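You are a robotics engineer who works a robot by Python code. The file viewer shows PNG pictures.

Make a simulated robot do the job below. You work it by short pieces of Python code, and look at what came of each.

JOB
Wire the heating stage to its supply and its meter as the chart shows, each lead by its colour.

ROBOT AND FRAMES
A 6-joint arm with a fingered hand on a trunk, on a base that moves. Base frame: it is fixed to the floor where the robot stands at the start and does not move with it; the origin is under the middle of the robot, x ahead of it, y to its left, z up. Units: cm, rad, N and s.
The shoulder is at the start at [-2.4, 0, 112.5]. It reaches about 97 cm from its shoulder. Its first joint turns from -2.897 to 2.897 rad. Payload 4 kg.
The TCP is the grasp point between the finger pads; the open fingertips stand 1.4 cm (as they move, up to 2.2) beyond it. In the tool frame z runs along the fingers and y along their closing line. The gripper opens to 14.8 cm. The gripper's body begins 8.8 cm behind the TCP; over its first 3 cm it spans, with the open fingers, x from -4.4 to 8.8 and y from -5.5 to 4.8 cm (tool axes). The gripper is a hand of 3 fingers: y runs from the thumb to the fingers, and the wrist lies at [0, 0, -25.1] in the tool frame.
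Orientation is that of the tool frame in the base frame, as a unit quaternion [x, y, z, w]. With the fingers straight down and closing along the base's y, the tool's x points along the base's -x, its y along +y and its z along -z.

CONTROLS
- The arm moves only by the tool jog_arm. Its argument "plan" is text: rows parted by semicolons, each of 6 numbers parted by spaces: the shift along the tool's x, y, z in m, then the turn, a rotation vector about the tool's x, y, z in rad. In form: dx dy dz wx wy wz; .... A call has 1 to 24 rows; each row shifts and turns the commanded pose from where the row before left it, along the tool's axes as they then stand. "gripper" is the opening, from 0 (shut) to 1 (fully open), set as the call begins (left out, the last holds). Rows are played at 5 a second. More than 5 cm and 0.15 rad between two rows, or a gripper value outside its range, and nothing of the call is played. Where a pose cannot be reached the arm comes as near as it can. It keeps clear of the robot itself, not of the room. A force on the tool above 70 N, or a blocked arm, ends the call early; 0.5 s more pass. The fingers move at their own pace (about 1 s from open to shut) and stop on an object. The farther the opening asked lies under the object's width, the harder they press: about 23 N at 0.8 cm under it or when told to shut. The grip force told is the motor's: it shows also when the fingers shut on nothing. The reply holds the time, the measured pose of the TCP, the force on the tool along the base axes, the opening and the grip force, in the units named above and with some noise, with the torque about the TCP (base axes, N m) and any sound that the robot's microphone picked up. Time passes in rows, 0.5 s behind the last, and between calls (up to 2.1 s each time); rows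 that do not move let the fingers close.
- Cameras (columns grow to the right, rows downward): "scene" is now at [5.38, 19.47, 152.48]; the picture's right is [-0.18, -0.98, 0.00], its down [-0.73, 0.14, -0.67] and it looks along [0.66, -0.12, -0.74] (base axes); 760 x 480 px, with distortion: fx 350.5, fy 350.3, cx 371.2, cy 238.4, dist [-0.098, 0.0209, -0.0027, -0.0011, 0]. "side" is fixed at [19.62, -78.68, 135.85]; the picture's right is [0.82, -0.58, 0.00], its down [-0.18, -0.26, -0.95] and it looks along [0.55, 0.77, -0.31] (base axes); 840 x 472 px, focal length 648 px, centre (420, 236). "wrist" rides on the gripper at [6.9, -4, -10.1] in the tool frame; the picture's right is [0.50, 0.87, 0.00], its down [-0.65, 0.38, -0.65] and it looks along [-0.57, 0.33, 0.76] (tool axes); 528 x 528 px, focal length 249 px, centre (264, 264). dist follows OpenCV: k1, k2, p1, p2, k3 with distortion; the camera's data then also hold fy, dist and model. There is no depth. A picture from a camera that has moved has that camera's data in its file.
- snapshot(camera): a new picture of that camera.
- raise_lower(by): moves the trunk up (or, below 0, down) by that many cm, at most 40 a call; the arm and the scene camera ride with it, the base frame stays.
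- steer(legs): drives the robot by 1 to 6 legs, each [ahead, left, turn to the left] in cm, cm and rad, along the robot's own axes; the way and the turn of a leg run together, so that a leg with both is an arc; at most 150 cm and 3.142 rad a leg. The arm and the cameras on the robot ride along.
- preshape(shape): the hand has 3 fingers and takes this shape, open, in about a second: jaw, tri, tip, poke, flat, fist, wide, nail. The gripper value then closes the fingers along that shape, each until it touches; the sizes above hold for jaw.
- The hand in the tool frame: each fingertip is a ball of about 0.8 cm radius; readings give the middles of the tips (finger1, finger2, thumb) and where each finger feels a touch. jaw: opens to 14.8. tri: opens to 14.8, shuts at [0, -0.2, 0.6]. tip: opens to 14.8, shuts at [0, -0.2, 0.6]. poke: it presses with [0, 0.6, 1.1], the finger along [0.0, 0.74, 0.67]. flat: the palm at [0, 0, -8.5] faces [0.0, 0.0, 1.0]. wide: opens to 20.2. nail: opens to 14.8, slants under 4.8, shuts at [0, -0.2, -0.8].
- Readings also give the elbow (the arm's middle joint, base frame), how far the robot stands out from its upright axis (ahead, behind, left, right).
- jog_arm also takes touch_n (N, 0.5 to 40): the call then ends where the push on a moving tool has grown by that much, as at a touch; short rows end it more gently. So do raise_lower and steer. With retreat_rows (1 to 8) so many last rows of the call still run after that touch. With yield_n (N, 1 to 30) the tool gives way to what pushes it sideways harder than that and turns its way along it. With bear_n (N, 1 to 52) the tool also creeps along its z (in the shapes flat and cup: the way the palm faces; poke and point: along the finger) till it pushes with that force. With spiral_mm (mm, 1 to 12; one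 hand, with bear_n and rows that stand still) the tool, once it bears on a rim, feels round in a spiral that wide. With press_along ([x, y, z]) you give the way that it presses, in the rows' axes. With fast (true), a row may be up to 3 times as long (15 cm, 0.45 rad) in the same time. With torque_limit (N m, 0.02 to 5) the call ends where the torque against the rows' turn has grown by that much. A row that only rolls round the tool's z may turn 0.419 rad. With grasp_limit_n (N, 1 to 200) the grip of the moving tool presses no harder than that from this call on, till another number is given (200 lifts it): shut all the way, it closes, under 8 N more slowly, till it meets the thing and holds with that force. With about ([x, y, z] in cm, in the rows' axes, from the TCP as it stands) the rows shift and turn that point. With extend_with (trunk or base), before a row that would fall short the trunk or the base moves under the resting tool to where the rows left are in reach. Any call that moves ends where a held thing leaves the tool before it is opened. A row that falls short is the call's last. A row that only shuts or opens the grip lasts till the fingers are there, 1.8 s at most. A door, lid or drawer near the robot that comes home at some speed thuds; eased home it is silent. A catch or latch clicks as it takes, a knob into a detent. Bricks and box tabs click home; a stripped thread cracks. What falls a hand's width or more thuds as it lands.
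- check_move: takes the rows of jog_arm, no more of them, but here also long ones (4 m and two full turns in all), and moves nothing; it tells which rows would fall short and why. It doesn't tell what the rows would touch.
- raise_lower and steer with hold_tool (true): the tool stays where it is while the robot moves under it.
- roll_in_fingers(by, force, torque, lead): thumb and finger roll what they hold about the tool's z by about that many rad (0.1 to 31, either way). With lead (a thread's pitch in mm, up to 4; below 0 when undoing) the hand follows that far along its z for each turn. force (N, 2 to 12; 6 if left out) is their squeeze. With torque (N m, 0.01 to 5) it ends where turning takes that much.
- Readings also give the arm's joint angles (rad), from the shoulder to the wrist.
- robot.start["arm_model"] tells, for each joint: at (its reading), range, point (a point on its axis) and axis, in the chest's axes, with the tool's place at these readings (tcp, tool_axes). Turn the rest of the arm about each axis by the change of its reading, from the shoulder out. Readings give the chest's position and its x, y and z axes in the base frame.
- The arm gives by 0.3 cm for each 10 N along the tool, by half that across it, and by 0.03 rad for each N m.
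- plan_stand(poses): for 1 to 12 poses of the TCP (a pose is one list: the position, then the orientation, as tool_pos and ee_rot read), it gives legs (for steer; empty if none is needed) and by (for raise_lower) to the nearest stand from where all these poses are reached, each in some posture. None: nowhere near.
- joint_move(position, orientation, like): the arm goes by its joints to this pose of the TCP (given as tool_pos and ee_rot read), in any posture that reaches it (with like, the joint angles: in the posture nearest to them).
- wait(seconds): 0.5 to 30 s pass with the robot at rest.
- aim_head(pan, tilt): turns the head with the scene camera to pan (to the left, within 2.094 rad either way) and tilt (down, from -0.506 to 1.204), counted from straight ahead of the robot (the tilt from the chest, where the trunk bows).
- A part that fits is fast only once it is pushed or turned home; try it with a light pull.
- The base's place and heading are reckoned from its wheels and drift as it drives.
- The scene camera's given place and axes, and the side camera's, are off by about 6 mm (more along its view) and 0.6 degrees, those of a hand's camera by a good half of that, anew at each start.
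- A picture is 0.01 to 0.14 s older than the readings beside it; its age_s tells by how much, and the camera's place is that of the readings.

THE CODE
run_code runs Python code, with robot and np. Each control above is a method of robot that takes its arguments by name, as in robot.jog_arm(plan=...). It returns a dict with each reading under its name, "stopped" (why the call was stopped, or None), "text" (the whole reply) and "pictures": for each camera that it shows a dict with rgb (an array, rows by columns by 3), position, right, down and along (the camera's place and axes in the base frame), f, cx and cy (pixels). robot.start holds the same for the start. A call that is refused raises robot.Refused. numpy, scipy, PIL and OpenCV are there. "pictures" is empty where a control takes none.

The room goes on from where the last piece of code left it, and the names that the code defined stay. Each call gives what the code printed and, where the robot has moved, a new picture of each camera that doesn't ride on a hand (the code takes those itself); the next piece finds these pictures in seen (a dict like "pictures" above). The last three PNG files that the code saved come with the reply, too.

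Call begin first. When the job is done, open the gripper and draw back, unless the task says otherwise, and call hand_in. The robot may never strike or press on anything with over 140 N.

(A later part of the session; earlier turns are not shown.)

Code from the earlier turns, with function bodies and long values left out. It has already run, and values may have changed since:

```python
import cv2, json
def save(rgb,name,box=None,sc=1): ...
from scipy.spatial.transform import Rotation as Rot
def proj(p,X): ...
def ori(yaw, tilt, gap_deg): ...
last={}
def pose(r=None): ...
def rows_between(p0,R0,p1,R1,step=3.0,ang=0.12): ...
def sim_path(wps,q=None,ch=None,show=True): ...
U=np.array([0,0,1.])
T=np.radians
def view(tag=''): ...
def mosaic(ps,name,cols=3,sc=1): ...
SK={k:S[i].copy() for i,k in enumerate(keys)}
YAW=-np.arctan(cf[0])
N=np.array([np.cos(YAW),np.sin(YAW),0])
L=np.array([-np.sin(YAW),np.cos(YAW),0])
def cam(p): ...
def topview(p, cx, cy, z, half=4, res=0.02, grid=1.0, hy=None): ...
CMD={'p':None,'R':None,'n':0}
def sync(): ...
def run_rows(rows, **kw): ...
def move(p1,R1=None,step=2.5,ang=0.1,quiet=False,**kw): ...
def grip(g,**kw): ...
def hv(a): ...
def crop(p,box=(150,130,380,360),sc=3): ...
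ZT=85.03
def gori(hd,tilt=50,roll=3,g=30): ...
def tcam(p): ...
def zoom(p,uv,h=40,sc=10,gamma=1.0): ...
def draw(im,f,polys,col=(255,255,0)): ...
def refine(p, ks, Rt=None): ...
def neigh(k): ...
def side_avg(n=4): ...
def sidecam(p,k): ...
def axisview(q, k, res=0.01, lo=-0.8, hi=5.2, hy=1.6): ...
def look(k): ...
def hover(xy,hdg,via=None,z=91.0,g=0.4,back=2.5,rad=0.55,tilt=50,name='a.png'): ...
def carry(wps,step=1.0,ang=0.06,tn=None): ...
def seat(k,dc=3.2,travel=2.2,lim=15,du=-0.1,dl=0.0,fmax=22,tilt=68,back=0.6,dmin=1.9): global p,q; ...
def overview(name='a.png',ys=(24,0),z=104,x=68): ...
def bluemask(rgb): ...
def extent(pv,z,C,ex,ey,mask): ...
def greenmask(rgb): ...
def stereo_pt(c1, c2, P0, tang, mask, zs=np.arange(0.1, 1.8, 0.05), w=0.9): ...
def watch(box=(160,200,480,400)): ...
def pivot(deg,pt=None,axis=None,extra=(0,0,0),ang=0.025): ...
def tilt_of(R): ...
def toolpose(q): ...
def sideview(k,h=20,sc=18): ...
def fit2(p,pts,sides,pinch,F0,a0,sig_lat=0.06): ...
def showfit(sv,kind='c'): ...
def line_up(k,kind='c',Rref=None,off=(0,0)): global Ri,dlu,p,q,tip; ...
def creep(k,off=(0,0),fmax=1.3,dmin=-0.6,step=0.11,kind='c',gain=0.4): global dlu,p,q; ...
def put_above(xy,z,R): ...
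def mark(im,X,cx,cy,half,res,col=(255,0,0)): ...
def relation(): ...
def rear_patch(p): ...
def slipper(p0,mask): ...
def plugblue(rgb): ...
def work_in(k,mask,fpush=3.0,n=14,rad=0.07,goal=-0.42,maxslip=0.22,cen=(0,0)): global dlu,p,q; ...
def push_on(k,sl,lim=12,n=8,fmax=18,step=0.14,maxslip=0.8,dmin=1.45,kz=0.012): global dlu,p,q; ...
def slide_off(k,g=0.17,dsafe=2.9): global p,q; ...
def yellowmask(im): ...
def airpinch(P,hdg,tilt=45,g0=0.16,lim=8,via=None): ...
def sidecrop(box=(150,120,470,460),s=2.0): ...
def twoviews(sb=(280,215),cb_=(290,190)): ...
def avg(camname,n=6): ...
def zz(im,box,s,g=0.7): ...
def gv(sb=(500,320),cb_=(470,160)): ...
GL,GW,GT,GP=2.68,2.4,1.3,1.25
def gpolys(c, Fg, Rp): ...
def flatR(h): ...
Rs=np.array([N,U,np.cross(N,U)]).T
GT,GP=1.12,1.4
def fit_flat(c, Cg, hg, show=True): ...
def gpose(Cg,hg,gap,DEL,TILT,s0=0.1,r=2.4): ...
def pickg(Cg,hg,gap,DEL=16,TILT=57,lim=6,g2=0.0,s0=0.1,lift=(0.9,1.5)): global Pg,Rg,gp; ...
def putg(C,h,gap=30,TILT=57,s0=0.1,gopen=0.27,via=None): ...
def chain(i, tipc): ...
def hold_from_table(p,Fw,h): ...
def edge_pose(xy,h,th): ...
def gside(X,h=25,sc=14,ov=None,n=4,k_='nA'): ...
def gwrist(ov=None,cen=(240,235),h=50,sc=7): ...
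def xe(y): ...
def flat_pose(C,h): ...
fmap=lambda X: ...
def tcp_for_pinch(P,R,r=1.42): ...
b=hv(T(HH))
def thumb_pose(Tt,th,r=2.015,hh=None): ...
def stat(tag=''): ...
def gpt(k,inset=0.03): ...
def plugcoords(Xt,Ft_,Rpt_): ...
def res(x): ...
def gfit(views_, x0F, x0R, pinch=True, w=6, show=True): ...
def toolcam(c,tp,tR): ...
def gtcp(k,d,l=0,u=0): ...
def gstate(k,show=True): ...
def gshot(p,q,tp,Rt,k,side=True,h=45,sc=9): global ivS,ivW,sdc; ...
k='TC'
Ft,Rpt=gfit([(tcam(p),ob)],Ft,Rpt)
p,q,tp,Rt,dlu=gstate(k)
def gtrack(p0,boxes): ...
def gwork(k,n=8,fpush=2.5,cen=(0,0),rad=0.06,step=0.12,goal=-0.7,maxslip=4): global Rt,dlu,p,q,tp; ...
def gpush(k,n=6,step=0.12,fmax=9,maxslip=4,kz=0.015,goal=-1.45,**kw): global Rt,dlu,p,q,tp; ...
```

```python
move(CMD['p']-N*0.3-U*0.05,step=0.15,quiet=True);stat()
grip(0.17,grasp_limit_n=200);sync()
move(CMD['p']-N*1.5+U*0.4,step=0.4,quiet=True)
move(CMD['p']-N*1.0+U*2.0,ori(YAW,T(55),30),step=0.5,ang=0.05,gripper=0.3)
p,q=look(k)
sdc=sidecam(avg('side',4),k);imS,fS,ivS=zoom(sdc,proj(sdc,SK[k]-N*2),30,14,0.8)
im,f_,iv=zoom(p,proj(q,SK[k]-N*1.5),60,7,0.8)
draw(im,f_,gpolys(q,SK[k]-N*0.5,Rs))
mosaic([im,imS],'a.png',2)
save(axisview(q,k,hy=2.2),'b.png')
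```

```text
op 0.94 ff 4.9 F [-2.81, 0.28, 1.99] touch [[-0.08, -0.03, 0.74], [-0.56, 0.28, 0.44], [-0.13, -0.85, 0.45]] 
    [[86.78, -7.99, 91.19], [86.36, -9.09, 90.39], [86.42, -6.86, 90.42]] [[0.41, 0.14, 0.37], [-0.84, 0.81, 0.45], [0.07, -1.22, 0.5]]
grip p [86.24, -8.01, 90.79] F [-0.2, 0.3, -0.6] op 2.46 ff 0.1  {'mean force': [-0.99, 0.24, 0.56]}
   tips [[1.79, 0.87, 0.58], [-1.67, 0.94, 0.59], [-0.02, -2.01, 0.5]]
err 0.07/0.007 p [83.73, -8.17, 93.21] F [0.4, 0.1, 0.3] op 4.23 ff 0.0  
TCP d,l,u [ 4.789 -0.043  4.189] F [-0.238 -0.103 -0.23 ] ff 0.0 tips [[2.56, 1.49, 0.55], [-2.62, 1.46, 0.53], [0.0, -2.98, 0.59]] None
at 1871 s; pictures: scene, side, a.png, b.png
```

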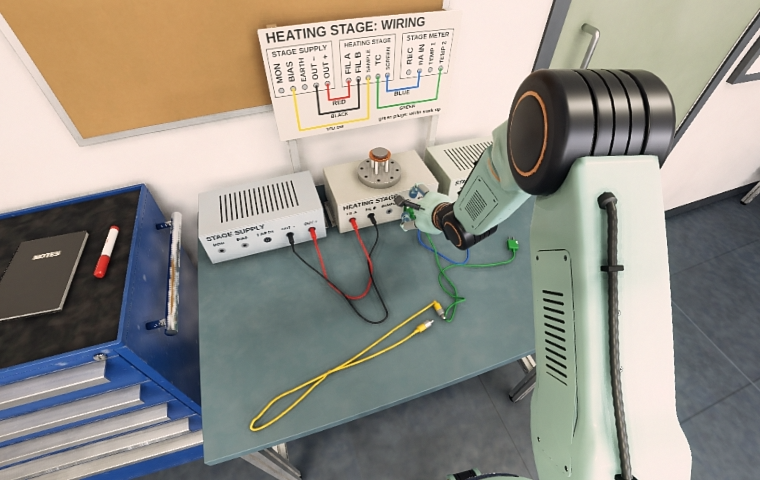

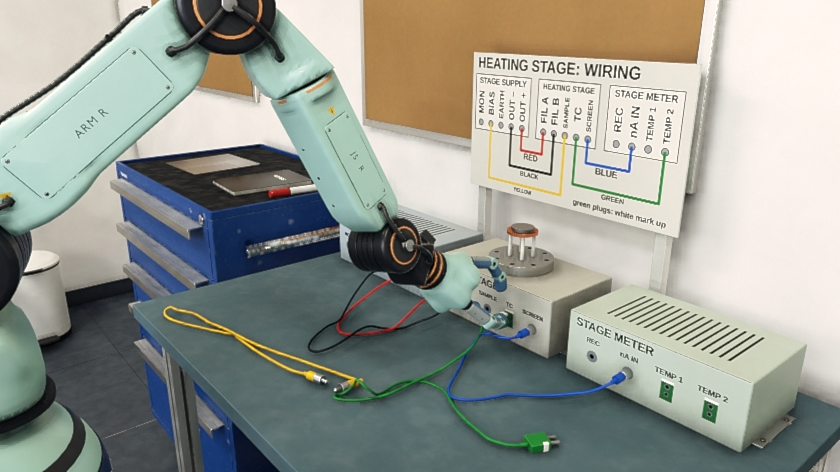

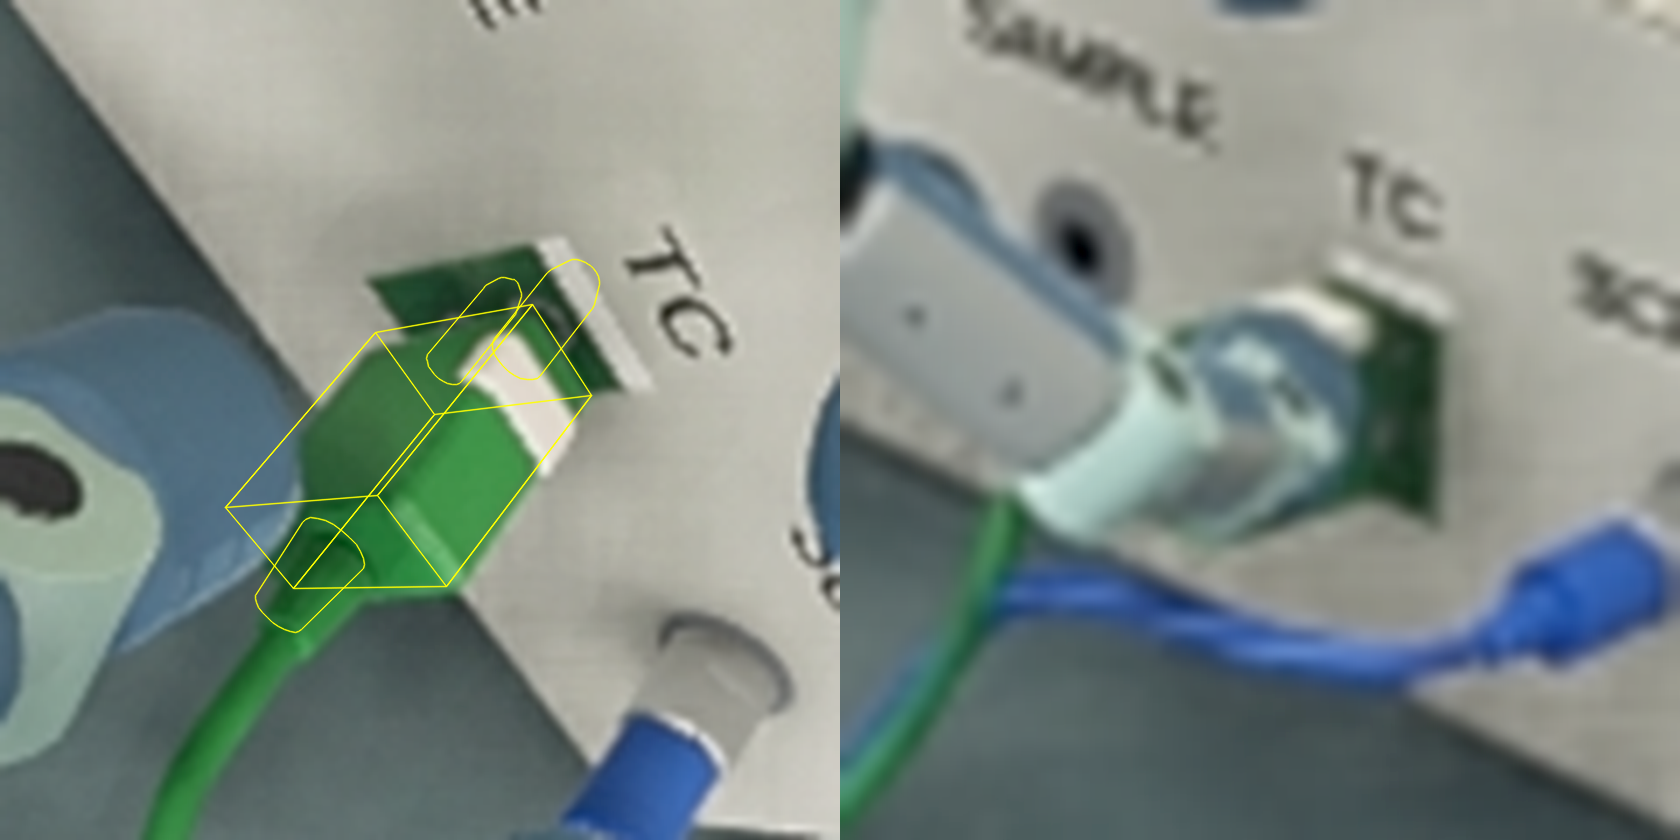

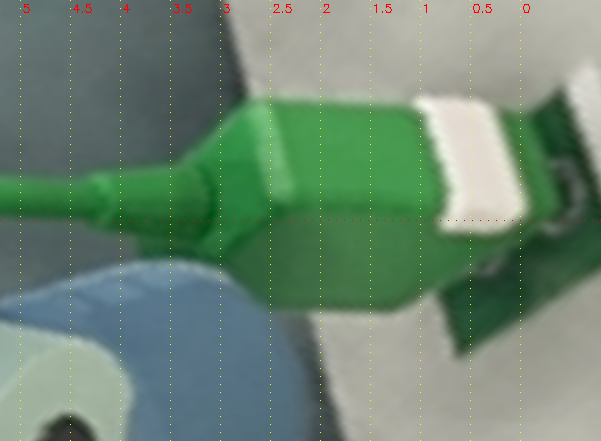

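```python
grip(0.2)
seat(k,dc=4.25,travel=2.1,lim=12,du=0.05,back=0,tilt=66,dmin=2.7,fmax=24)
```

```text
grip p [83.73, -8.17, 93.21] F [0.3, 1.0, -0.9] op 2.88 ff 0.0  {'mean force': [-0.26, 0.11, -0.15]}
   tips [[1.95, 1.07, 0.55], [-2.01, 1.2, 0.63], [-0.04, -2.37, 0.57]]
  -> [83.74  -8.1   89.305] q [ 0.219  0.793  1.97  -0.35  -0.925  1.169] min|j6| 0.66 margin 0.59 jump 0.09 e 0.0000
['SAMPLE'] [ 0.003 -0.034  0.046] [-0.24, -0.25, 0.5]
grip p [83.79, -8.15, 89.3] F [-0.9, 0.5, 0.4] op 0.5 ff 8.6  {'mean force': [-0.73, -0.12, 0.48], 'touch': [[1.35, 0.77, 0.94], [-0.32, 0.28, 0.61], [0.0, -0.11, 0.69]]}
   tips [[1.72, 1.02, 0.45], [-0.82, 0.5, 0.7], [-0.02, -0.67, 0.6]]
TCP d,l,u [ 4.778 -0.024  0.358] F [-0.7    0.022  1.49 ] ff 8.2 tips [[1.72, 1.02, 0.45], [-0.82, 0.5, 0.7], [-0.02, -0.67, 0.6]] [[1.31, 0.8, 0.88], [-0.26, 0.29, 0.64], [0.0, -0.14, 0.58]]
  push 0.3 F [-5.3, 0.7, 2.6] d 4.81 None None
  push 0.6 F [-10.2, -0.4, 3.4] d 4.71 None None
  push 0.9 F [-14.7, 0.5, 4.8] d 4.47 None None
  push 1.2 F [-15.1, -0.7, 3.5] d 4.07 None None
  push 1.5 F [-18.0, -0.8, 5.3] d 4.03 snap None
TCP d,l,u [4.024 0.046 0.292] F [-17.701   1.044   3.86 ] ff 12.6 tips [[1.57, 0.93, 0.4], [-0.79, 0.53, 0.72], [-0.02, -0.67, 0.6]] [[1.3, 0.77, 0.96], [-0.38, 0.2, 0.78], [-0.06, -0.28, 0.65]]
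grip p [84.32, -7.97, 89.32] F [0.9, 0.2, 0.5] op 3.07 ff 0.1  {'mean force': [-0.17, 0.31, 0.48]}
   tips [[2.02, 1.19, 0.65], [-2.08, 1.19, 0.67], [-0.08, -2.35, 0.53]]
err 0.48/0.006 p [82.14, -8.39, 93.08] F [0.1, -0.2, 0.5] op 5.27 ff 0.0  
TCP d,l,u [ 6.515 -0.053  3.898] F [ 0.086 -0.057  0.44 ] ff 0.1 tips [[2.96, 1.67, 0.61], [-2.87, 1.73, 0.6], [-0.01, -3.25, 0.66]] None
at 1889 s; pictures: scene, side, a.png
```

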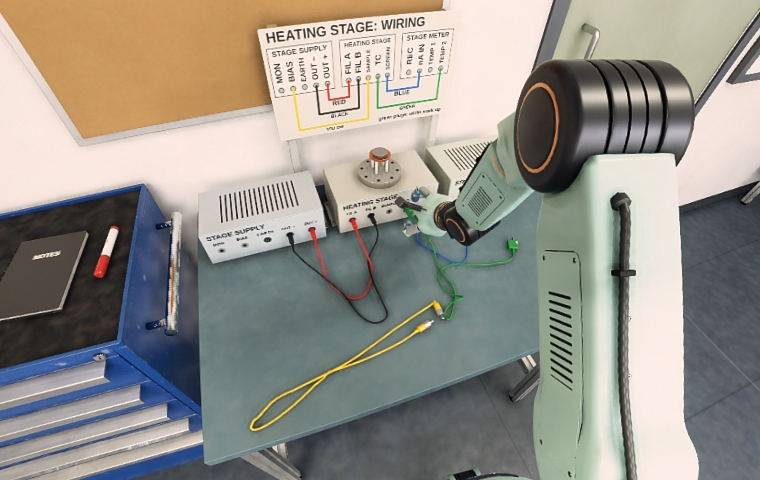

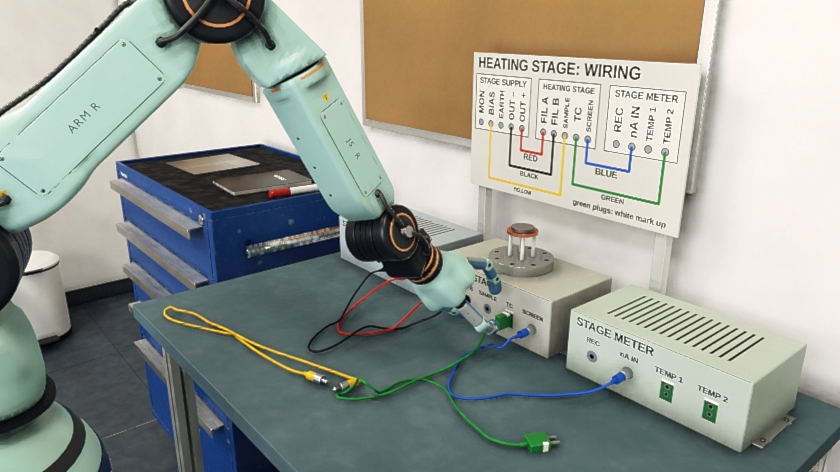

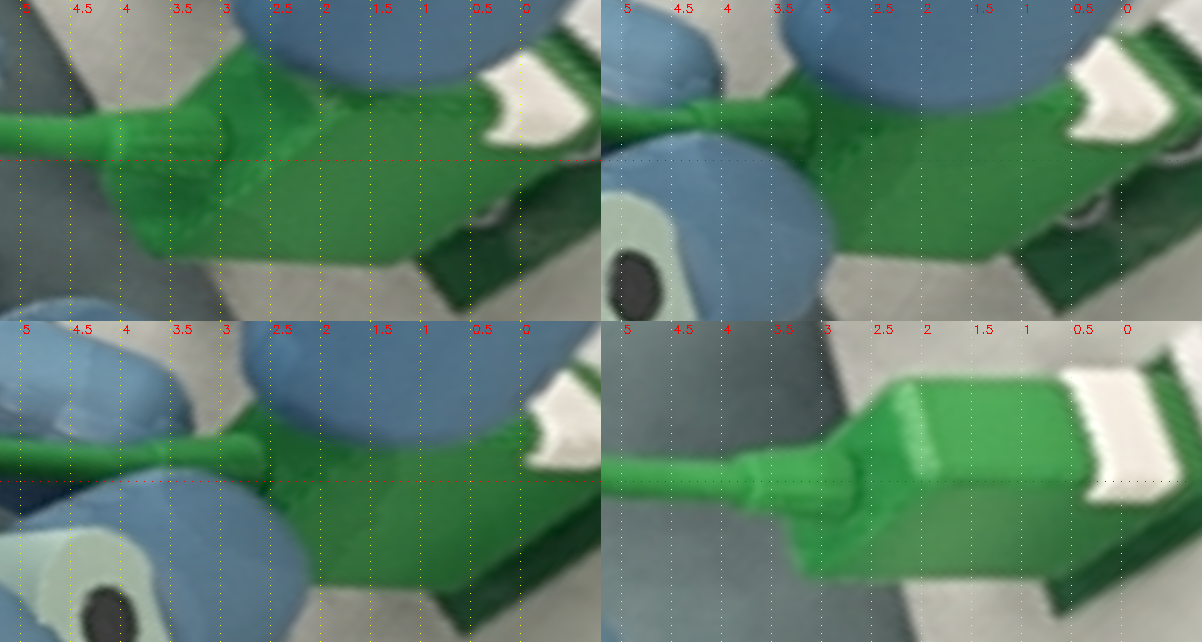

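```python
move(CMD['p']-N*3+U*5,step=1.5,quiet=True)
c=hover((72,-32),-30,via=[(np.array([72,-22,100.]),gori(T(-15),50))],z=92,g=0.5,back=2.5,rad=GT,tilt=55)
for y in (-46,-42,-38,-34):
    dx=xe(y)-xe(-46.3);wp=[]
    for th,dz in [(25,0),(25,3)]:
        P_,R_=thumb_pose([47.68+dx,y-0.3,ZT+2.1+dz],th);wp.append((P_,R_))
    print(y);sim_path([(np.array([50,y,94.]),gori(T(-30),55,10)),(np.array([43,y,94.]),gori(T(-20),65,50)),(wp[0][0]-b*4,wp[0][1])]+wp)
```

```text
  -> [ 72. -22. 100.] q [ 0.476  0.336  2.184 -0.589 -0.43   1.543] min|j6| 0.41 margin 0.38 jump 0.02 e 0.0000
  -> [ 69.835 -30.75   96.   ] q [ 0.558  0.487  2.179 -0.167 -0.608  1.268] min|j6| 0.45 margin 0.37 jump 0.08 e 0.0000
  -> [ 69.835 -30.75   92.   ] q [ 0.551  0.591  2.165 -0.139 -0.697  1.241] min|j6| 0.64 margin 0.39 jump 0.04 e 0.0000
 p [69.9, -30.86, 92.0] F [-0.3, -0.8, -0.8] op 7.38 ff 0.0  
-46
  -> [ 50. -46.  94.] q [ 1.223  0.614  2.168 -1.045 -0.881  1.668] min|j6| 0.70 margin 0.32 jump 0.05 e 0.0000
  -> [ 43. -46.  94.] q [ 1.511  0.903  1.925 -1.552 -1.415  2.286] min|j6| 0.92 margin 0.41 jump 0.07 e 0.0000
  -> [ 42.296 -45.906  85.802] q [ 1.452  0.962  2.071 -1.237 -1.226  2.761] min|j6| 1.23 margin 0.24 jump 0.04 e 0.0000
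  -> [ 46.16  -46.942  85.802] q [ 1.364  0.959  2.024 -1.166 -1.197  2.807] min|j6| 1.20 margin 0.20 jump 0.03 e 0.0000
  -> [ 46.16  -46.942  88.802] q [ 1.373  0.88   2.059 -1.192 -1.182  2.851] min|j6| 1.18 margin 0.15 jump 0.03 e 0.0000
-42
  -> [ 50. -42.  94.] q [ 1.186  0.568  2.29  -0.954 -0.913  1.578] min|j6| 0.71 margin 0.26 jump 0.05 e 0.0000
  -> [ 43. -42.  94.] q [ 1.505  0.863  2.063 -1.531 -1.417  2.187] min|j6| 0.95 margin 0.29 jump 0.07 e 0.0000
  -> [ 42.006 -41.906  85.802] q [ 1.446  0.945  2.196 -1.198 -1.263  2.655] min|j6| 1.26 margin 0.35 jump 0.04 e 0.0000
  -> [ 45.87  -42.942  85.802] q [ 1.35   0.937  2.151 -1.117 -1.239  2.705] min|j6| 1.24 margin 0.30 jump 0.03 e 0.0000
  -> [ 45.87  -42.942  88.802] q [ 1.36   0.852  2.187 -1.143 -1.219  2.751] min|j6| 1.22 margin 0.25 jump 0.03 e 0.0000
-38
  -> [ 50. -38.  94.] q [ 1.14   0.528  2.406 -0.86  -0.951  1.495] min|j6| 0.71 margin 0.16 jump 0.05 e 0.0000
  -> [ 43. -38.  94.] q [ 1.498  0.832  2.193 -1.509 -1.421  2.086] min|j6| 0.99 margin 0.17 jump 0.08 e 0.0000
  -> [ 41.716 -37.906  85.802] q [ 1.44   0.939  2.314 -1.16  -1.306  2.546] min|j6| 1.31 margin 0.25 jump 0.04 e 0.0000
  -> [ 45.58  -38.942  85.802] q [ 1.332  0.925  2.271 -1.069 -1.289  2.604] min|j6| 1.29 margin 0.26 jump 0.04 e 0.0000
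  -> [ 45.58  -38.942  88.802] q [ 1.344  0.835  2.309 -1.094 -1.264  2.652] min|j6| 1.26 margin 0.26 jump 0.03 e 0.0000
-34
  -> [ 50. -34.  94.] q [ 1.083  0.494  2.516 -0.762 -0.996  1.42 ] min|j6| 0.71 margin 0.05 jump 0.05 e 0.0000
  -> [ 43. -34.  94.] q [ 1.49   0.811  2.316 -1.486 -1.428  1.983] min|j6| 1.03 margin 0.06 jump 0.08 e 0.0000
  -> [ 41.426 -33.906  85.802] q [ 1.431  0.949  2.425 -1.126 -1.358  2.434] min|j6| 1.36 margin 0.14 jump 0.04 e 0.0000
  -> [ 45.29  -34.942  85.802] q [ 1.31   0.927  2.384 -1.022 -1.349  2.503] min|j6| 1.35 margin 0.15 jump 0.04 e 0.0000
  -> [ 45.29  -34.942  88.802] q [ 1.323  0.83   2.425 -1.046 -1.319  2.552] min|j6| 1.32 margin 0.14 jump 0.03 e 0.0000
at 1894 s; pictures: scene, side, a.png
```

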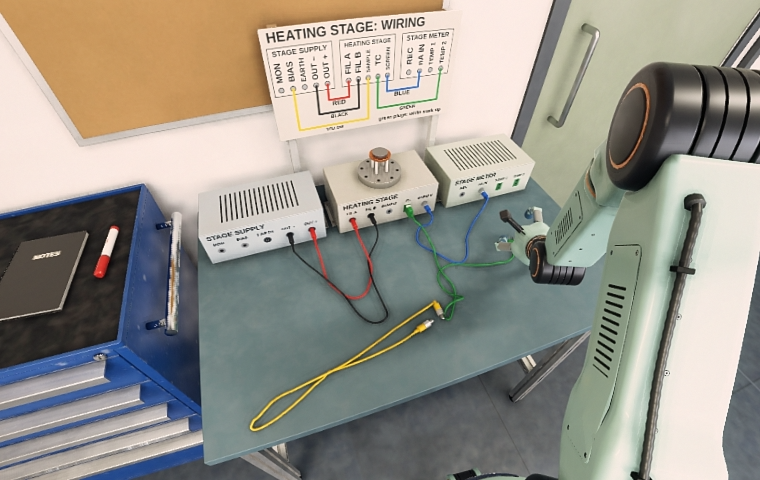

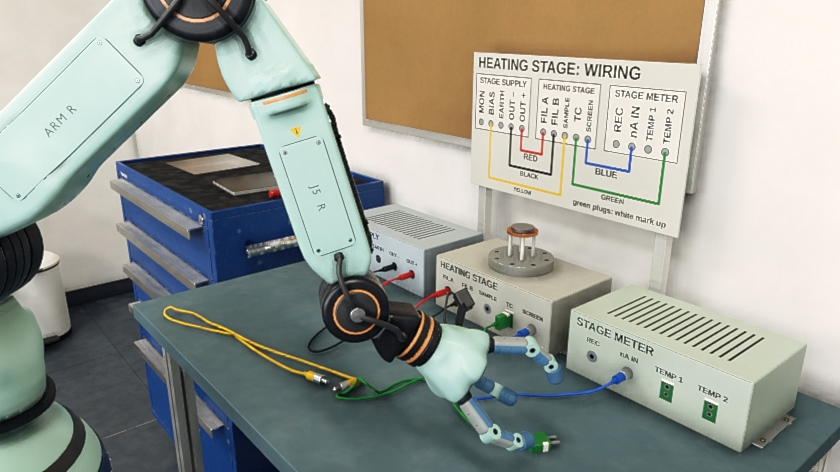

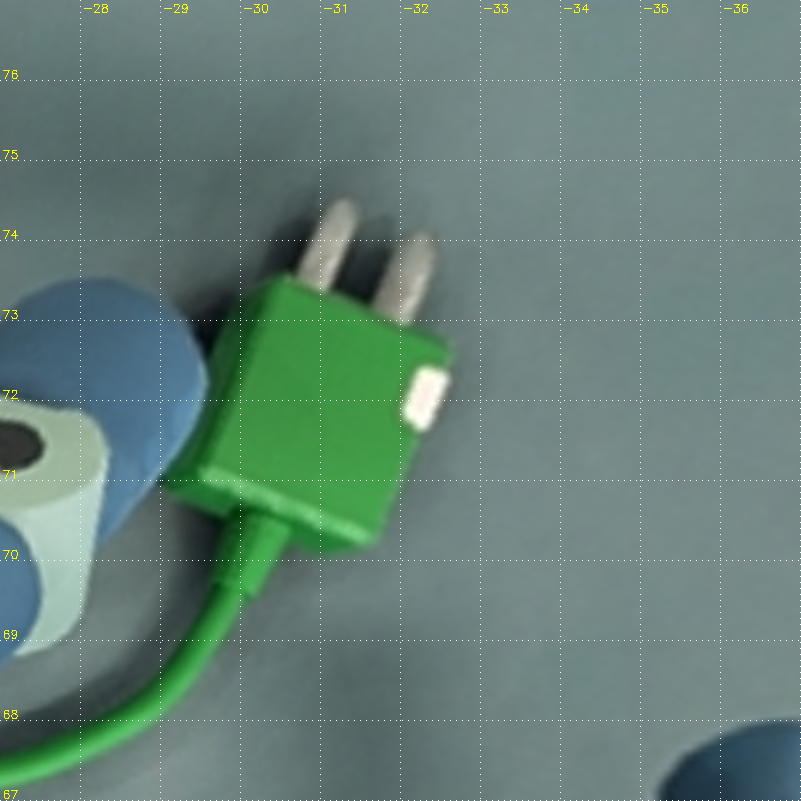

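```python
Cg=np.array([71.9,-31.1,0]);hg=T(-21.8)
pickg(Cg,hg,30,DEL=0,TILT=55,lim=6,g2=0.001,s0=0.2)
```

```text
-> [ 71.935 -31.114  90.178] q [ 0.58   0.665  2.078 -0.317 -0.7    1.24 ] min|j6| 0.69 margin 0.43 jump 0.06 e 0.0000
  -> [ 71.935 -31.114  87.178] q [ 0.575  0.742  2.056 -0.291 -0.752  1.213] min|j6| 0.72 margin 0.49 jump 0.03 e 0.0000
err 0.12/0.004 p [72.0, -31.09, 87.93] F [-0.6, 0.2, -0.7] op 4.21 ff 0.1  
down z 87.48 op 4.22 ff 0.2 F [0.55, 0.47, 2.91] 
    tips [[2.48, 1.51, 0.61], [-2.56, 1.5, 0.61], [0.0, -2.87, 0.61]] 
    touch [None, None, [-0.54, -3.08, 1.5]] 
    W [None, None, [72.9, -28.93, 84.99]] tipz [89.505 85.915 85.968]
down z 87.34 op 3.50 ff 0.1 F [0.12, 1.05, 5.7] 
    tips [[2.36, 1.32, 0.58], [-2.2, 1.29, 0.51], [0.04, -2.52, 0.62]] 
    touch [None, None, [-0.49, -2.68, 1.55]] 
    W [None, None, [72.98, -29.19, 85.01]] tipz [89.228 86.006 85.988]
closed z 87.03 op 1.99 ff 5.6 F [0.32, 1.06, 4.68] 
    tips [[0.11, 0.06, 0.21], [-1.81, 1.24, 0.58], [0.03, -1.86, 0.51]] 
    touch [[-0.4, -0.1, 0.79], [-1.48, 0.76, 0.69], [-0.32, -1.7, 0.96]] 
    W [[72.29, -31.44, 86.25], [71.47, -32.49, 85.89], [72.55, -30.0, 85.56]] tipz [87.012 85.913 86.004]
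lift z 87.79 op 2.01 ff 2.9 F [-0.07, -0.09, -0.3] 
    tips [[0.23, 0.22, 0.31], [-1.91, 1.12, 0.56], [0.01, -2.11, 0.55]] 
    touch [None, [-1.64, 0.57, 0.6], [-0.28, -1.57, 0.55]] 
    W [None, [71.2, -32.26, 86.51], [72.16, -29.91, 86.63]] tipz [87.865 86.57  86.62 ]
lift z 89.25 op 1.98 ff 2.8 F [0.15, -0.04, -0.08] 
    tips [[0.23, 0.22, 0.31], [-1.76, 1.2, 0.59], [0.01, -2.11, 0.55]] 
    touch [None, [-1.49, 0.7, 0.61], [-0.29, -1.65, 0.59]] 
    W [None, [71.38, -32.3, 88.13], [72.27, -29.82, 88.03]] tipz [89.325 88.152 88.08 ]
at 1912 s; pictures: scene, side, b.png
```

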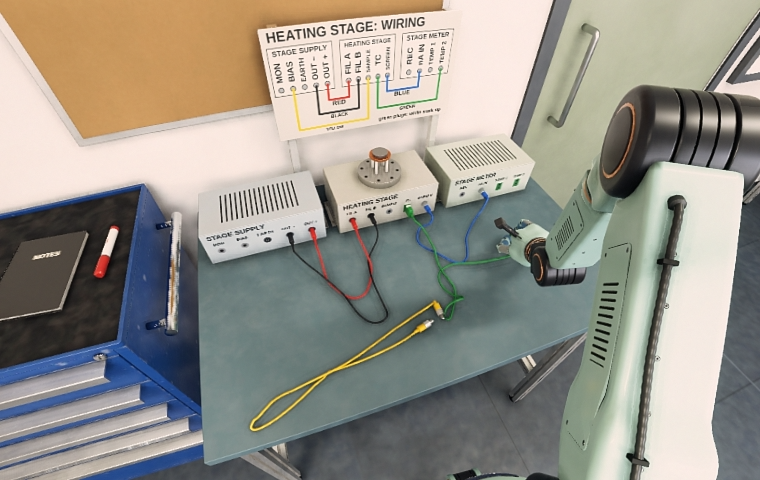

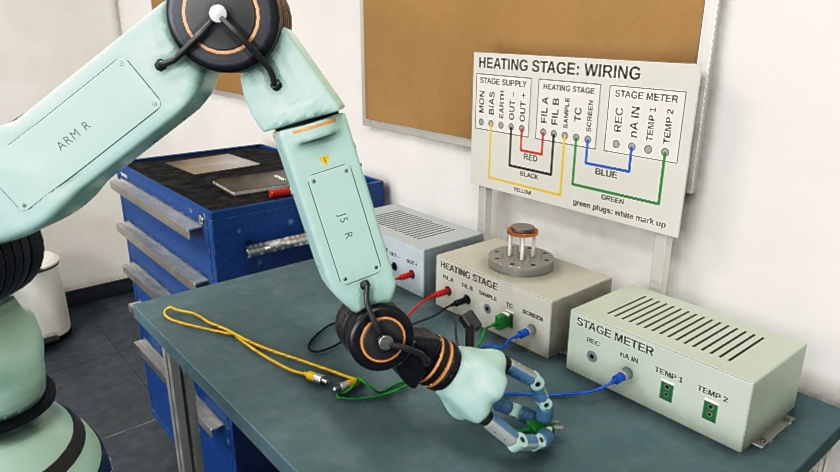

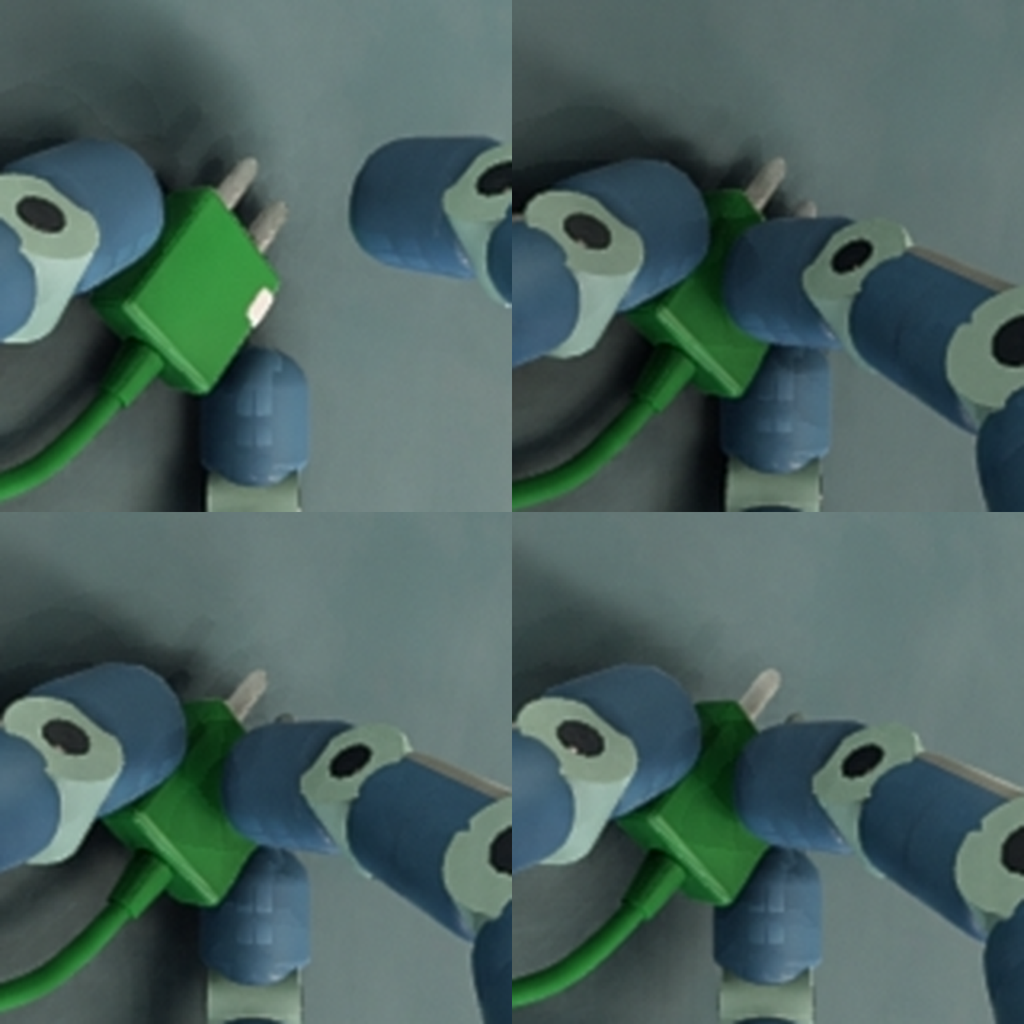

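```python
Ft,Rpt=hold_from_table(gp[1],Cg[:2]+hv(hg)[:2]*GL/2,hg)
def fp(C,h,dz): 
    P_,R_=flat_pose(C,h);return P_+U*dz,R_
wps=[fp((62,-33),-35,2.0),fp((53,-35),-45,2.0),fp((49.5,-38.5),-49,1.5)]
ok=carry(wps,step=0.8,ang=0.05,tn=3)
stat()
p=view();im,f_,iv=zoom(p,(250,245),70,6,0.9);draw(im,f_,gpolys(tcam(p),Ft,Rpt))
mosaic([im,crop(p,(54,54,474,474),2)],'a.png',2)
```

```text
-> [ 62.018 -33.097  89.03 ] q [ 0.648  0.638  2.312 -0.101 -0.879  1.16 ] min|j6| 0.74 margin 0.25 jump 0.04 e 0.0000
  -> [ 53.001 -35.098  89.03 ] q [ 0.762  0.626  2.479 -0.041 -1.02   1.161] min|j6| 0.90 margin 0.09 jump 0.03 e 0.0000
  -> [ 49.494 -38.598  88.53 ] q [ 0.877  0.655  2.467 -0.09  -1.03   1.17 ] min|j6| 1.02 margin 0.09 jump 0.03 e 0.0000
err 0.13/0.005 p [62.09, -33.18, 88.96] F [0.4, 0.4, -0.3] op 1.98 ff 3.5  {'touch': [None, [-1.62, 0.69, 0.56], [-0.29, -1.47, 0.59]]}
err 0.13/0.009 p [53.09, -35.09, 89.12] F [0.6, -0.8, -0.1] op 1.95 ff 2.7  {'touch': [None, [-1.49, 0.72, 0.62], [-0.31, -1.41, 0.61]]}
err 0.20/0.003 p [49.31, -38.58, 88.46] F [0.5, 0.1, -0.1] op 1.96 ff 2.9  {'touch': [None, [-1.6, 0.63, 0.67], [-0.33, -1.44, 0.6]]}
 op 1.96 ff 3.7 F [-0.02, 0.2, -0.17] touch [None, [-1.54, 0.62, 0.69], [-0.35, -1.56, 0.58]] 
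    [[49.54, -38.94, 88.55], [47.72, -39.76, 87.26], [50.59, -37.25, 87.31]] [[0.23, 0.22, 0.31], [-1.92, 1.18, 0.58], [0.01, -2.11, 0.55]]
at 1924 s; pictures: scene, side, a.png
```

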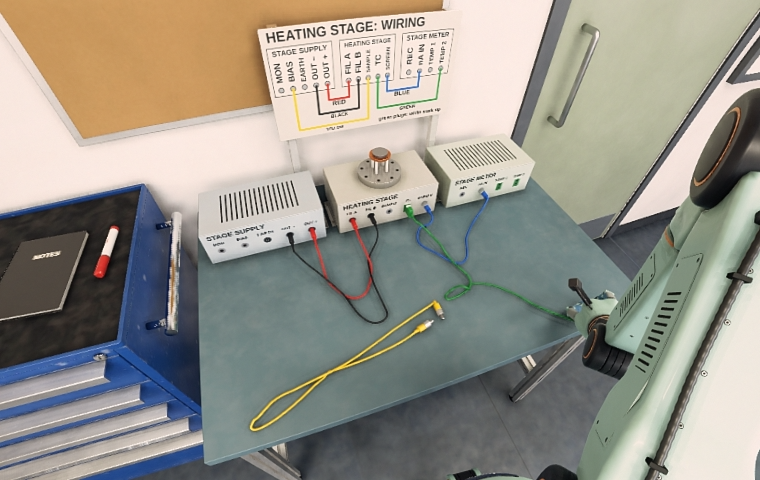

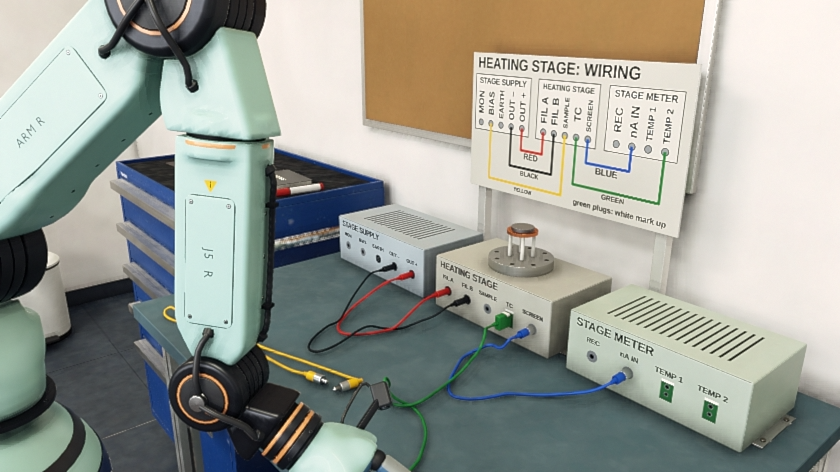

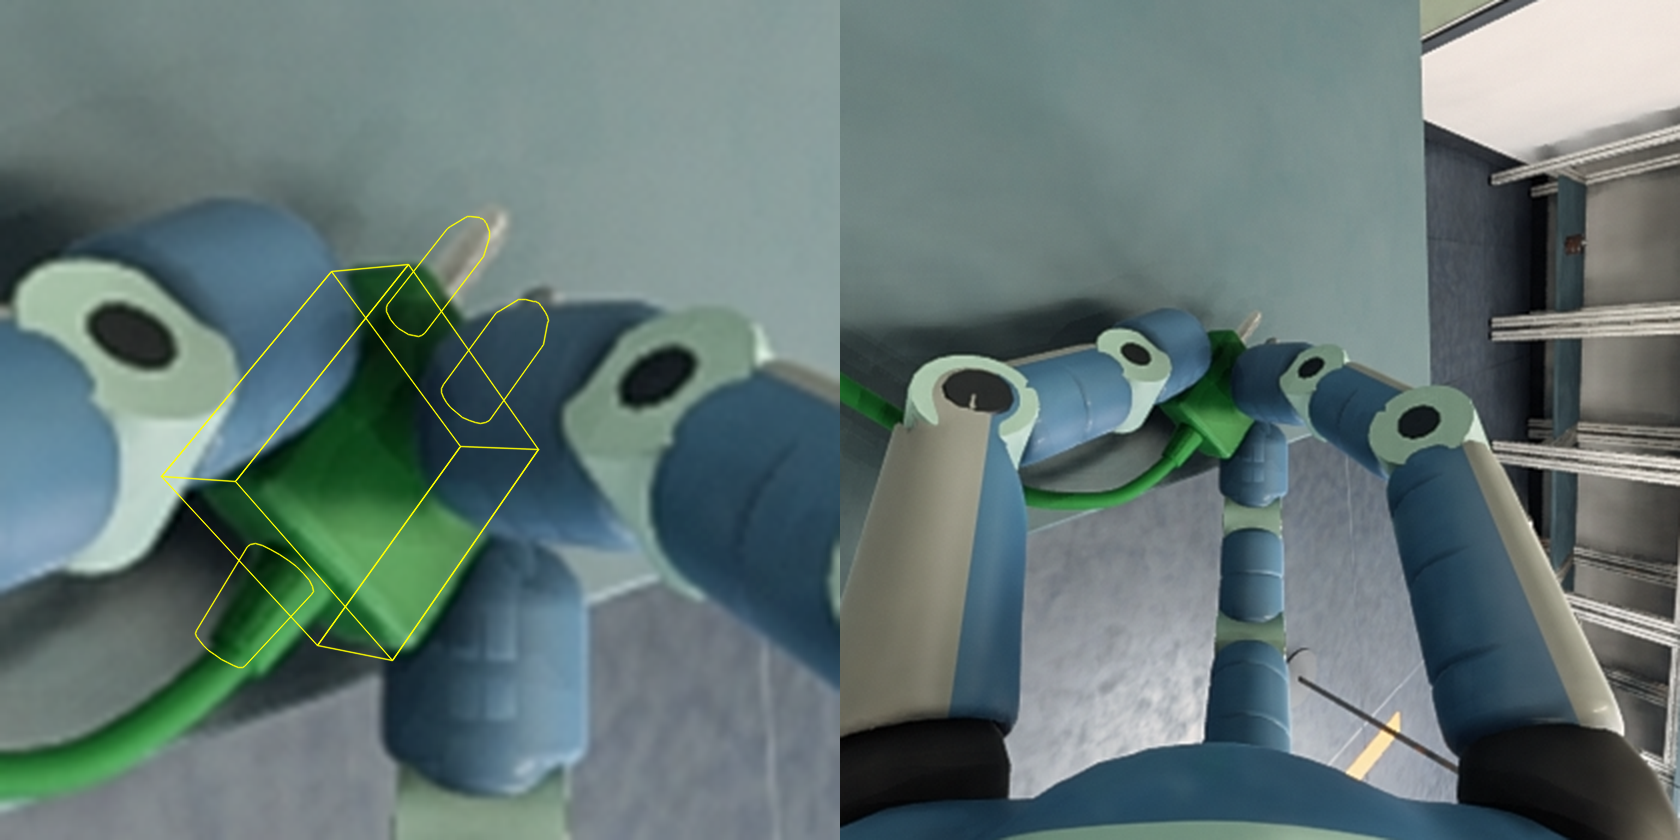

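```python
C2=(47.2,-39.2)
ok=carry([fp(C2,-49,0.9)],step=0.5,ang=0.05,tn=3)
P_,R_=fp(C2,-49,0.0)
move(P_,R_,step=0.25,touch_n=2.5)
stat()
p=view()
im=topview(cam(p),47.0,-39,ZT+GT,4,0.01)
save(im,'a.png');print(xe(-39))
```

```text
-> [ 47.194 -39.298  87.93 ] q [ 0.949  0.683  2.484 -0.16  -1.075  1.163] min|j6| 1.05 margin 0.08 jump 0.04 e 0.0000
err 0.21/0.003 p [47.36, -39.18, 87.99] F [0.7, 0.0, -0.2] op 2.0 ff 3.3  {'touch': [None, [-1.37, 0.64, 0.6], [-0.32, -1.52, 0.64]]}
err 0.30/0.004 p [47.44, -39.14, 87.11] F [-0.5, 0.3, 0.4] op 1.98 ff 3.5 STOP:stopped in row 4: the force on the tool changed by as much as was asked {'touch': [None, [-1.53, 0.58, 0.62], [-0.32, -1.63, 0.71]]}
 op 1.97 ff 3.3 F [-0.25, -0.2, 0.65] touch [None, [-1.49, 0.6, 0.55], [-0.25, -1.57, 0.66]] 
    [[47.68, -39.51, 87.18], [45.94, -40.34, 85.84], [48.73, -37.82, 85.94]] [[0.23, 0.22, 0.31], [-1.9, 1.13, 0.66], [0.01, -2.11, 0.55]]
46.661249999999995
at 1928 s; pictures: scene, side, a.png
```

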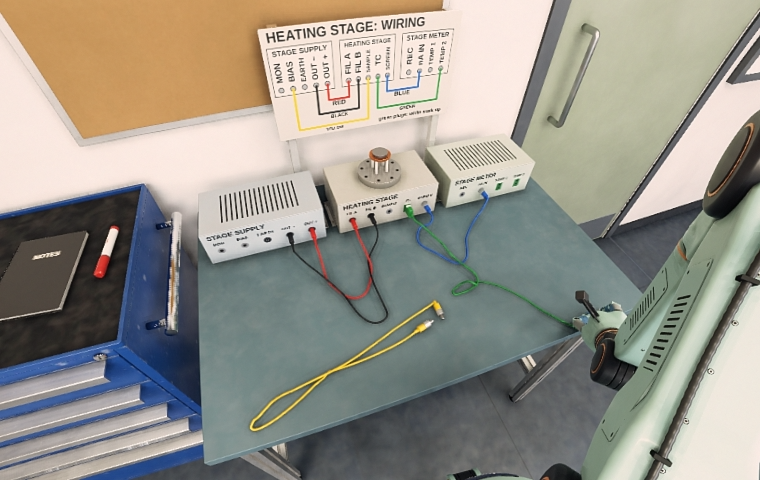

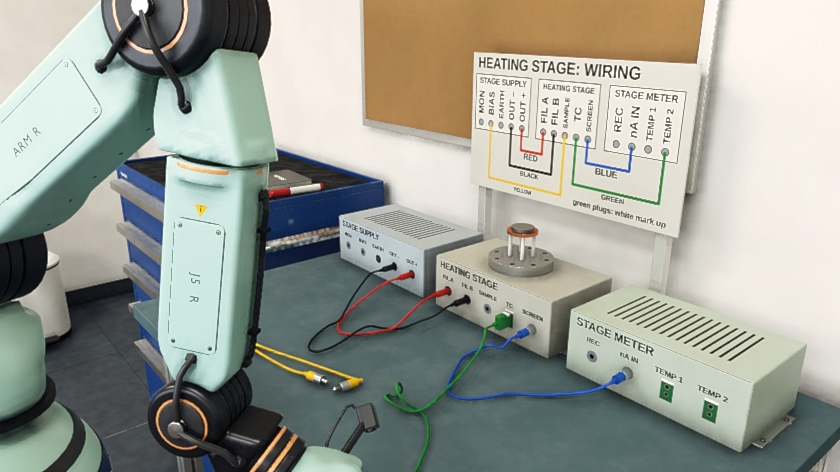

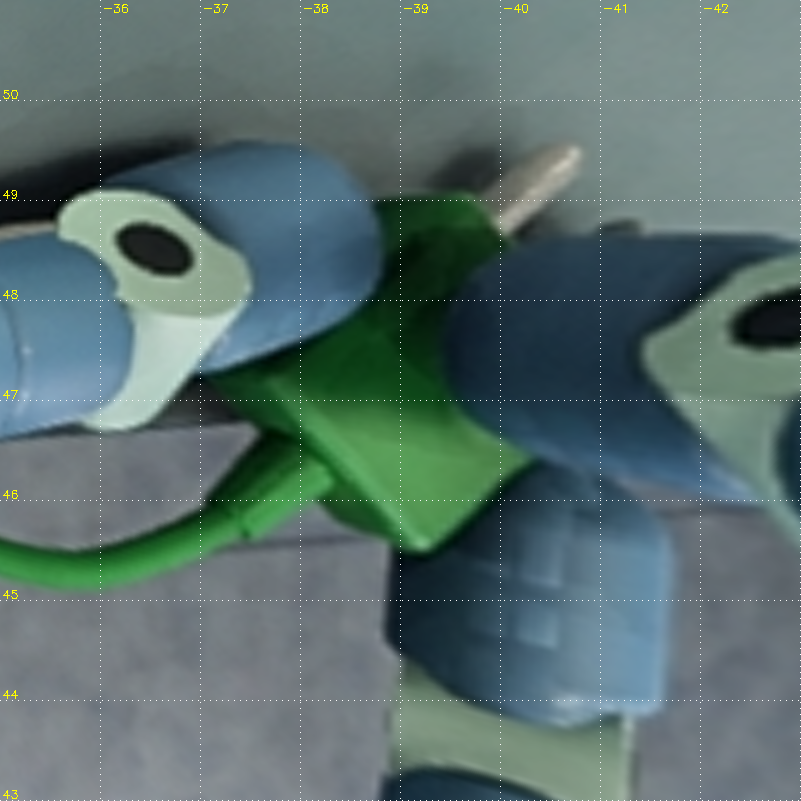

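```python
run_rows(rows_between(CMD['p'],CMD['R'],CMD['p']+U*0.05,CMD['R'],0.3)+[[0]*6]*3,gripper=0.2,grasp_limit_n=200);stat()
run_rows(rows_between(CMD['p'],CMD['R'],CMD['p']+U*0.4,CMD['R'],0.2)+[[0]*6]*2,gripper=0.27);stat()
move(CMD['p']+U*2.5,step=0.5,quiet=True)
move(CMD['p']+U*2.5,gori(T(-33),55,0),step=0.6,ang=0.06,gripper=0.55)
p=view();save(topview(cam(p),47.0,-39,ZT+GT,4,0.01),'a.png')
```

```text
op 2.72 ff 0.1 F [-0.59, -1.25, 4.13] touch [None, [-1.61, 0.69, 0.87], [-0.45, -2.65, 1.3]] 
    [[47.65, -39.79, 87.8], [45.57, -40.55, 86.09], [48.64, -37.68, 86.07]] [[0.69, 0.39, 0.27], [-1.95, 1.27, 0.6], [0.05, -2.43, 0.51]]
 op 4.22 ff 0.0 F [0.73, 1.07, 3.88] touch [None, None, [-0.5, -3.56, 1.48]] 
    [[48.7, -40.91, 89.56], [45.34, -40.56, 86.2], [49.33, -37.02, 86.05]] [[2.37, 1.41, 0.74], [-2.39, 1.32, 0.63], [0.14, -3.37, 0.69]]
err 0.17/0.002 p [47.23, -39.26, 92.61] F [0.3, 0.4, 0.2] op 8.05 ff 0.1
at 1936 s; pictures: scene, side, a.png
```

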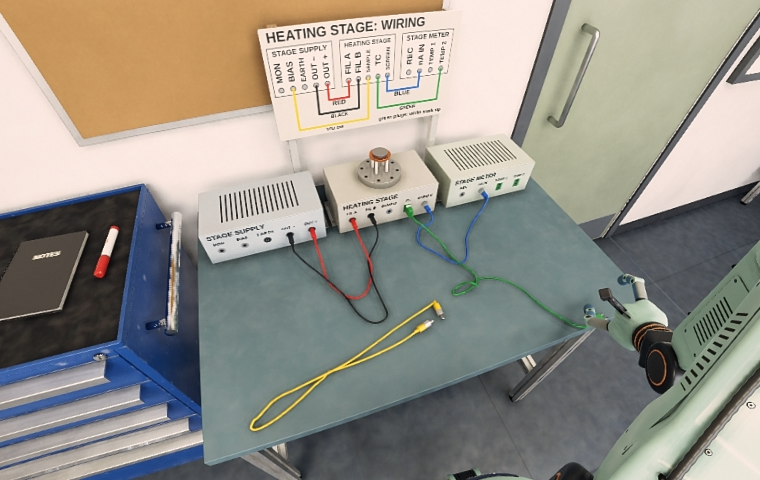

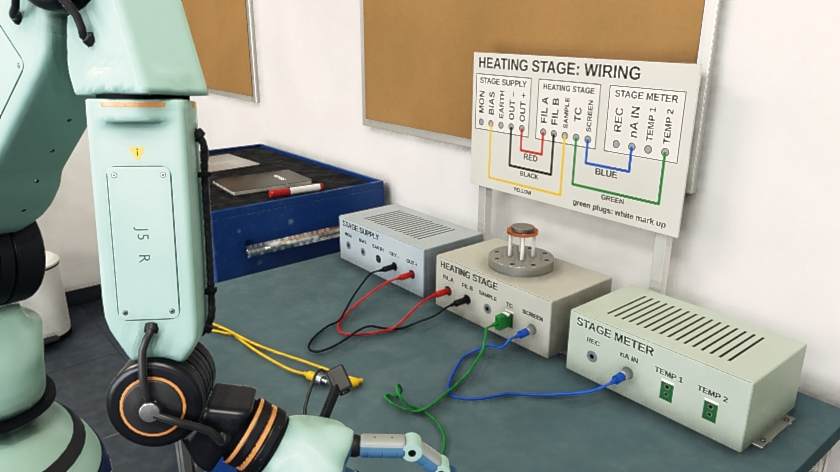

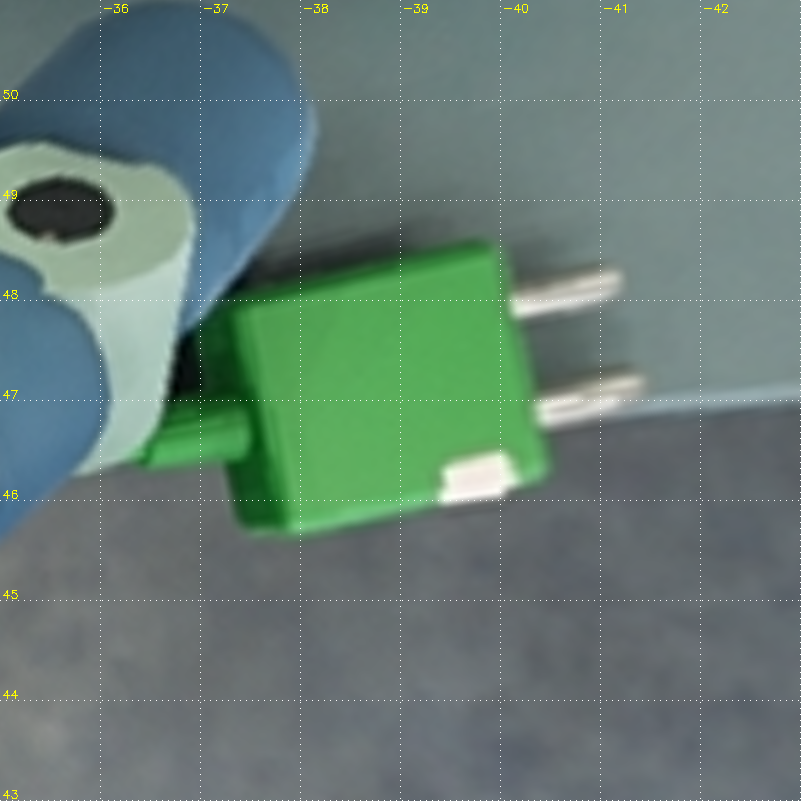

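```python
def thumb_pose2(Tt,th,hh,r=2.015):
    R=Rot.from_rotvec(L*T(th)).as_matrix()@gori(T(hh),90,90)
    return np.array(Tt,float)-R@np.array([0,-r,0.6]),R
for hh in (-30,-36,-42):
    P_,R_=thumb_pose2([47.25,-38.3,ZT+2.1],27,hh)
    print(hh,P_,[(P_+R_@np.array([2.015*np.cos(T(a_)),2.015*np.sin(T(a_)),0.6])).round(2) for a_ in (30,150,-90)])
    sim_path([(np.array([43,-41,94.]),gori(T(-25),65,35)),(P_-N*5+U*5-L*1,R_),(P_-N*5+U*0.5,R_),(P_,R_),(P_+U*3,R_)])
```

```text
-30 [ 45.552 -38.923  86.058] [array([ 45.13, -40.96,  86.35]), array([ 45.67, -38.42,  84.02]), array([ 47.25, -38.3 ,  87.13])]
  -> [ 43. -41.  94.] q [ 1.477  0.77   2.238 -1.34  -1.316  1.862] min|j6| 1.00 margin 0.11 jump 0.09 e 0.0000
  -> [ 40.641 -40.293  91.058] q [ 1.389  0.805  2.489 -0.81  -1.402  2.3  ] min|j6| 1.32 margin 0.08 jump 0.04 e 0.0000
  -> [ 40.566 -39.296  86.558] q [ 1.363  0.961  2.452 -0.774 -1.49   2.218] min|j6| 1.43 margin 0.08 jump 0.04 e 0.0000
  -> [ 45.552 -38.923  86.058] q [ 1.187  0.95   2.425 -0.608 -1.489  2.276] min|j6| 1.49 margin 0.12 jump 0.05 e 0.0000
  -> [ 45.552 -38.923  89.058] q [ 1.2    0.851  2.47  -0.624 -1.443  2.305] min|j6| 1.44 margin 0.10 jump 0.03 e 0.0000
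-36 [ 45.503 -38.813  86.079] [array([ 44.9 , -40.79,  86.46]), array([ 45.67, -38.42,  84.02]), array([ 47.25, -38.3 ,  87.13])]
  -> [ 43. -41.  94.] q [ 1.477  0.77   2.238 -1.34  -1.316  1.862] min|j6| 1.00 margin 0.11 jump 0.09 e 0.0000
  -> [ 40.591 -40.183  91.079] q [ 1.324  0.829  2.537 -0.642 -1.501  2.248] min|j6| 1.33 margin 0.03 jump 0.05 e 0.0000
  -> [ 40.517 -39.186  86.579] q [ 1.295  0.992  2.494 -0.612 -1.602  2.185] min|j6| 1.53 margin 0.04 jump 0.04 e 0.0000
  -> [ 45.503 -38.813  86.079] q [ 1.11   0.976  2.458 -0.435 -1.586  2.261] min|j6| 1.59 margin 0.08 jump 0.05 e 0.0000
  -> [ 45.503 -38.813  89.079] q [ 1.124  0.875  2.507 -0.448 -1.538  2.28 ] min|j6| 1.54 margin 0.06 jump 0.03 e 0.0000
-42 [ 45.464 -38.697  86.094] [array([ 44.67, -40.59,  86.57]), array([ 45.67, -38.42,  84.02]), array([ 47.25, -38.3 ,  87.13])]
  -> [ 43. -41.  94.] q [ 1.477  0.77   2.238 -1.34  -1.316  1.862] min|j6| 1.00 margin 0.11 jump 0.09 e 0.0000
  -> [ 40.553 -40.067  91.094] q [ 1.243  0.861  2.574 -0.466 -1.608  2.229] min|j6| 1.33 margin -0.01 jump 0.06 e 0.0000
  -> [ 40.478 -39.07   86.594] q [ 1.209  1.028  2.522 -0.437 -1.717  2.189] min|j6| 1.64 margin 0.00 jump 0.04 e 0.0000
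  -> [ 45.464 -38.697  86.094] q [ 1.02   1.005  2.478 -0.25  -1.677  2.277] min|j6| 1.68 margin 0.05 jump 0.05 e 0.0000
  -> [ 45.464 -38.697  89.094] q [ 1.034  0.903  2.53  -0.262 -1.628  2.285] min|j6| 1.63 margin 0.04 jump 0.03 e 0.0000
at 1936 s; pictures: none, as the robot has not moved
```

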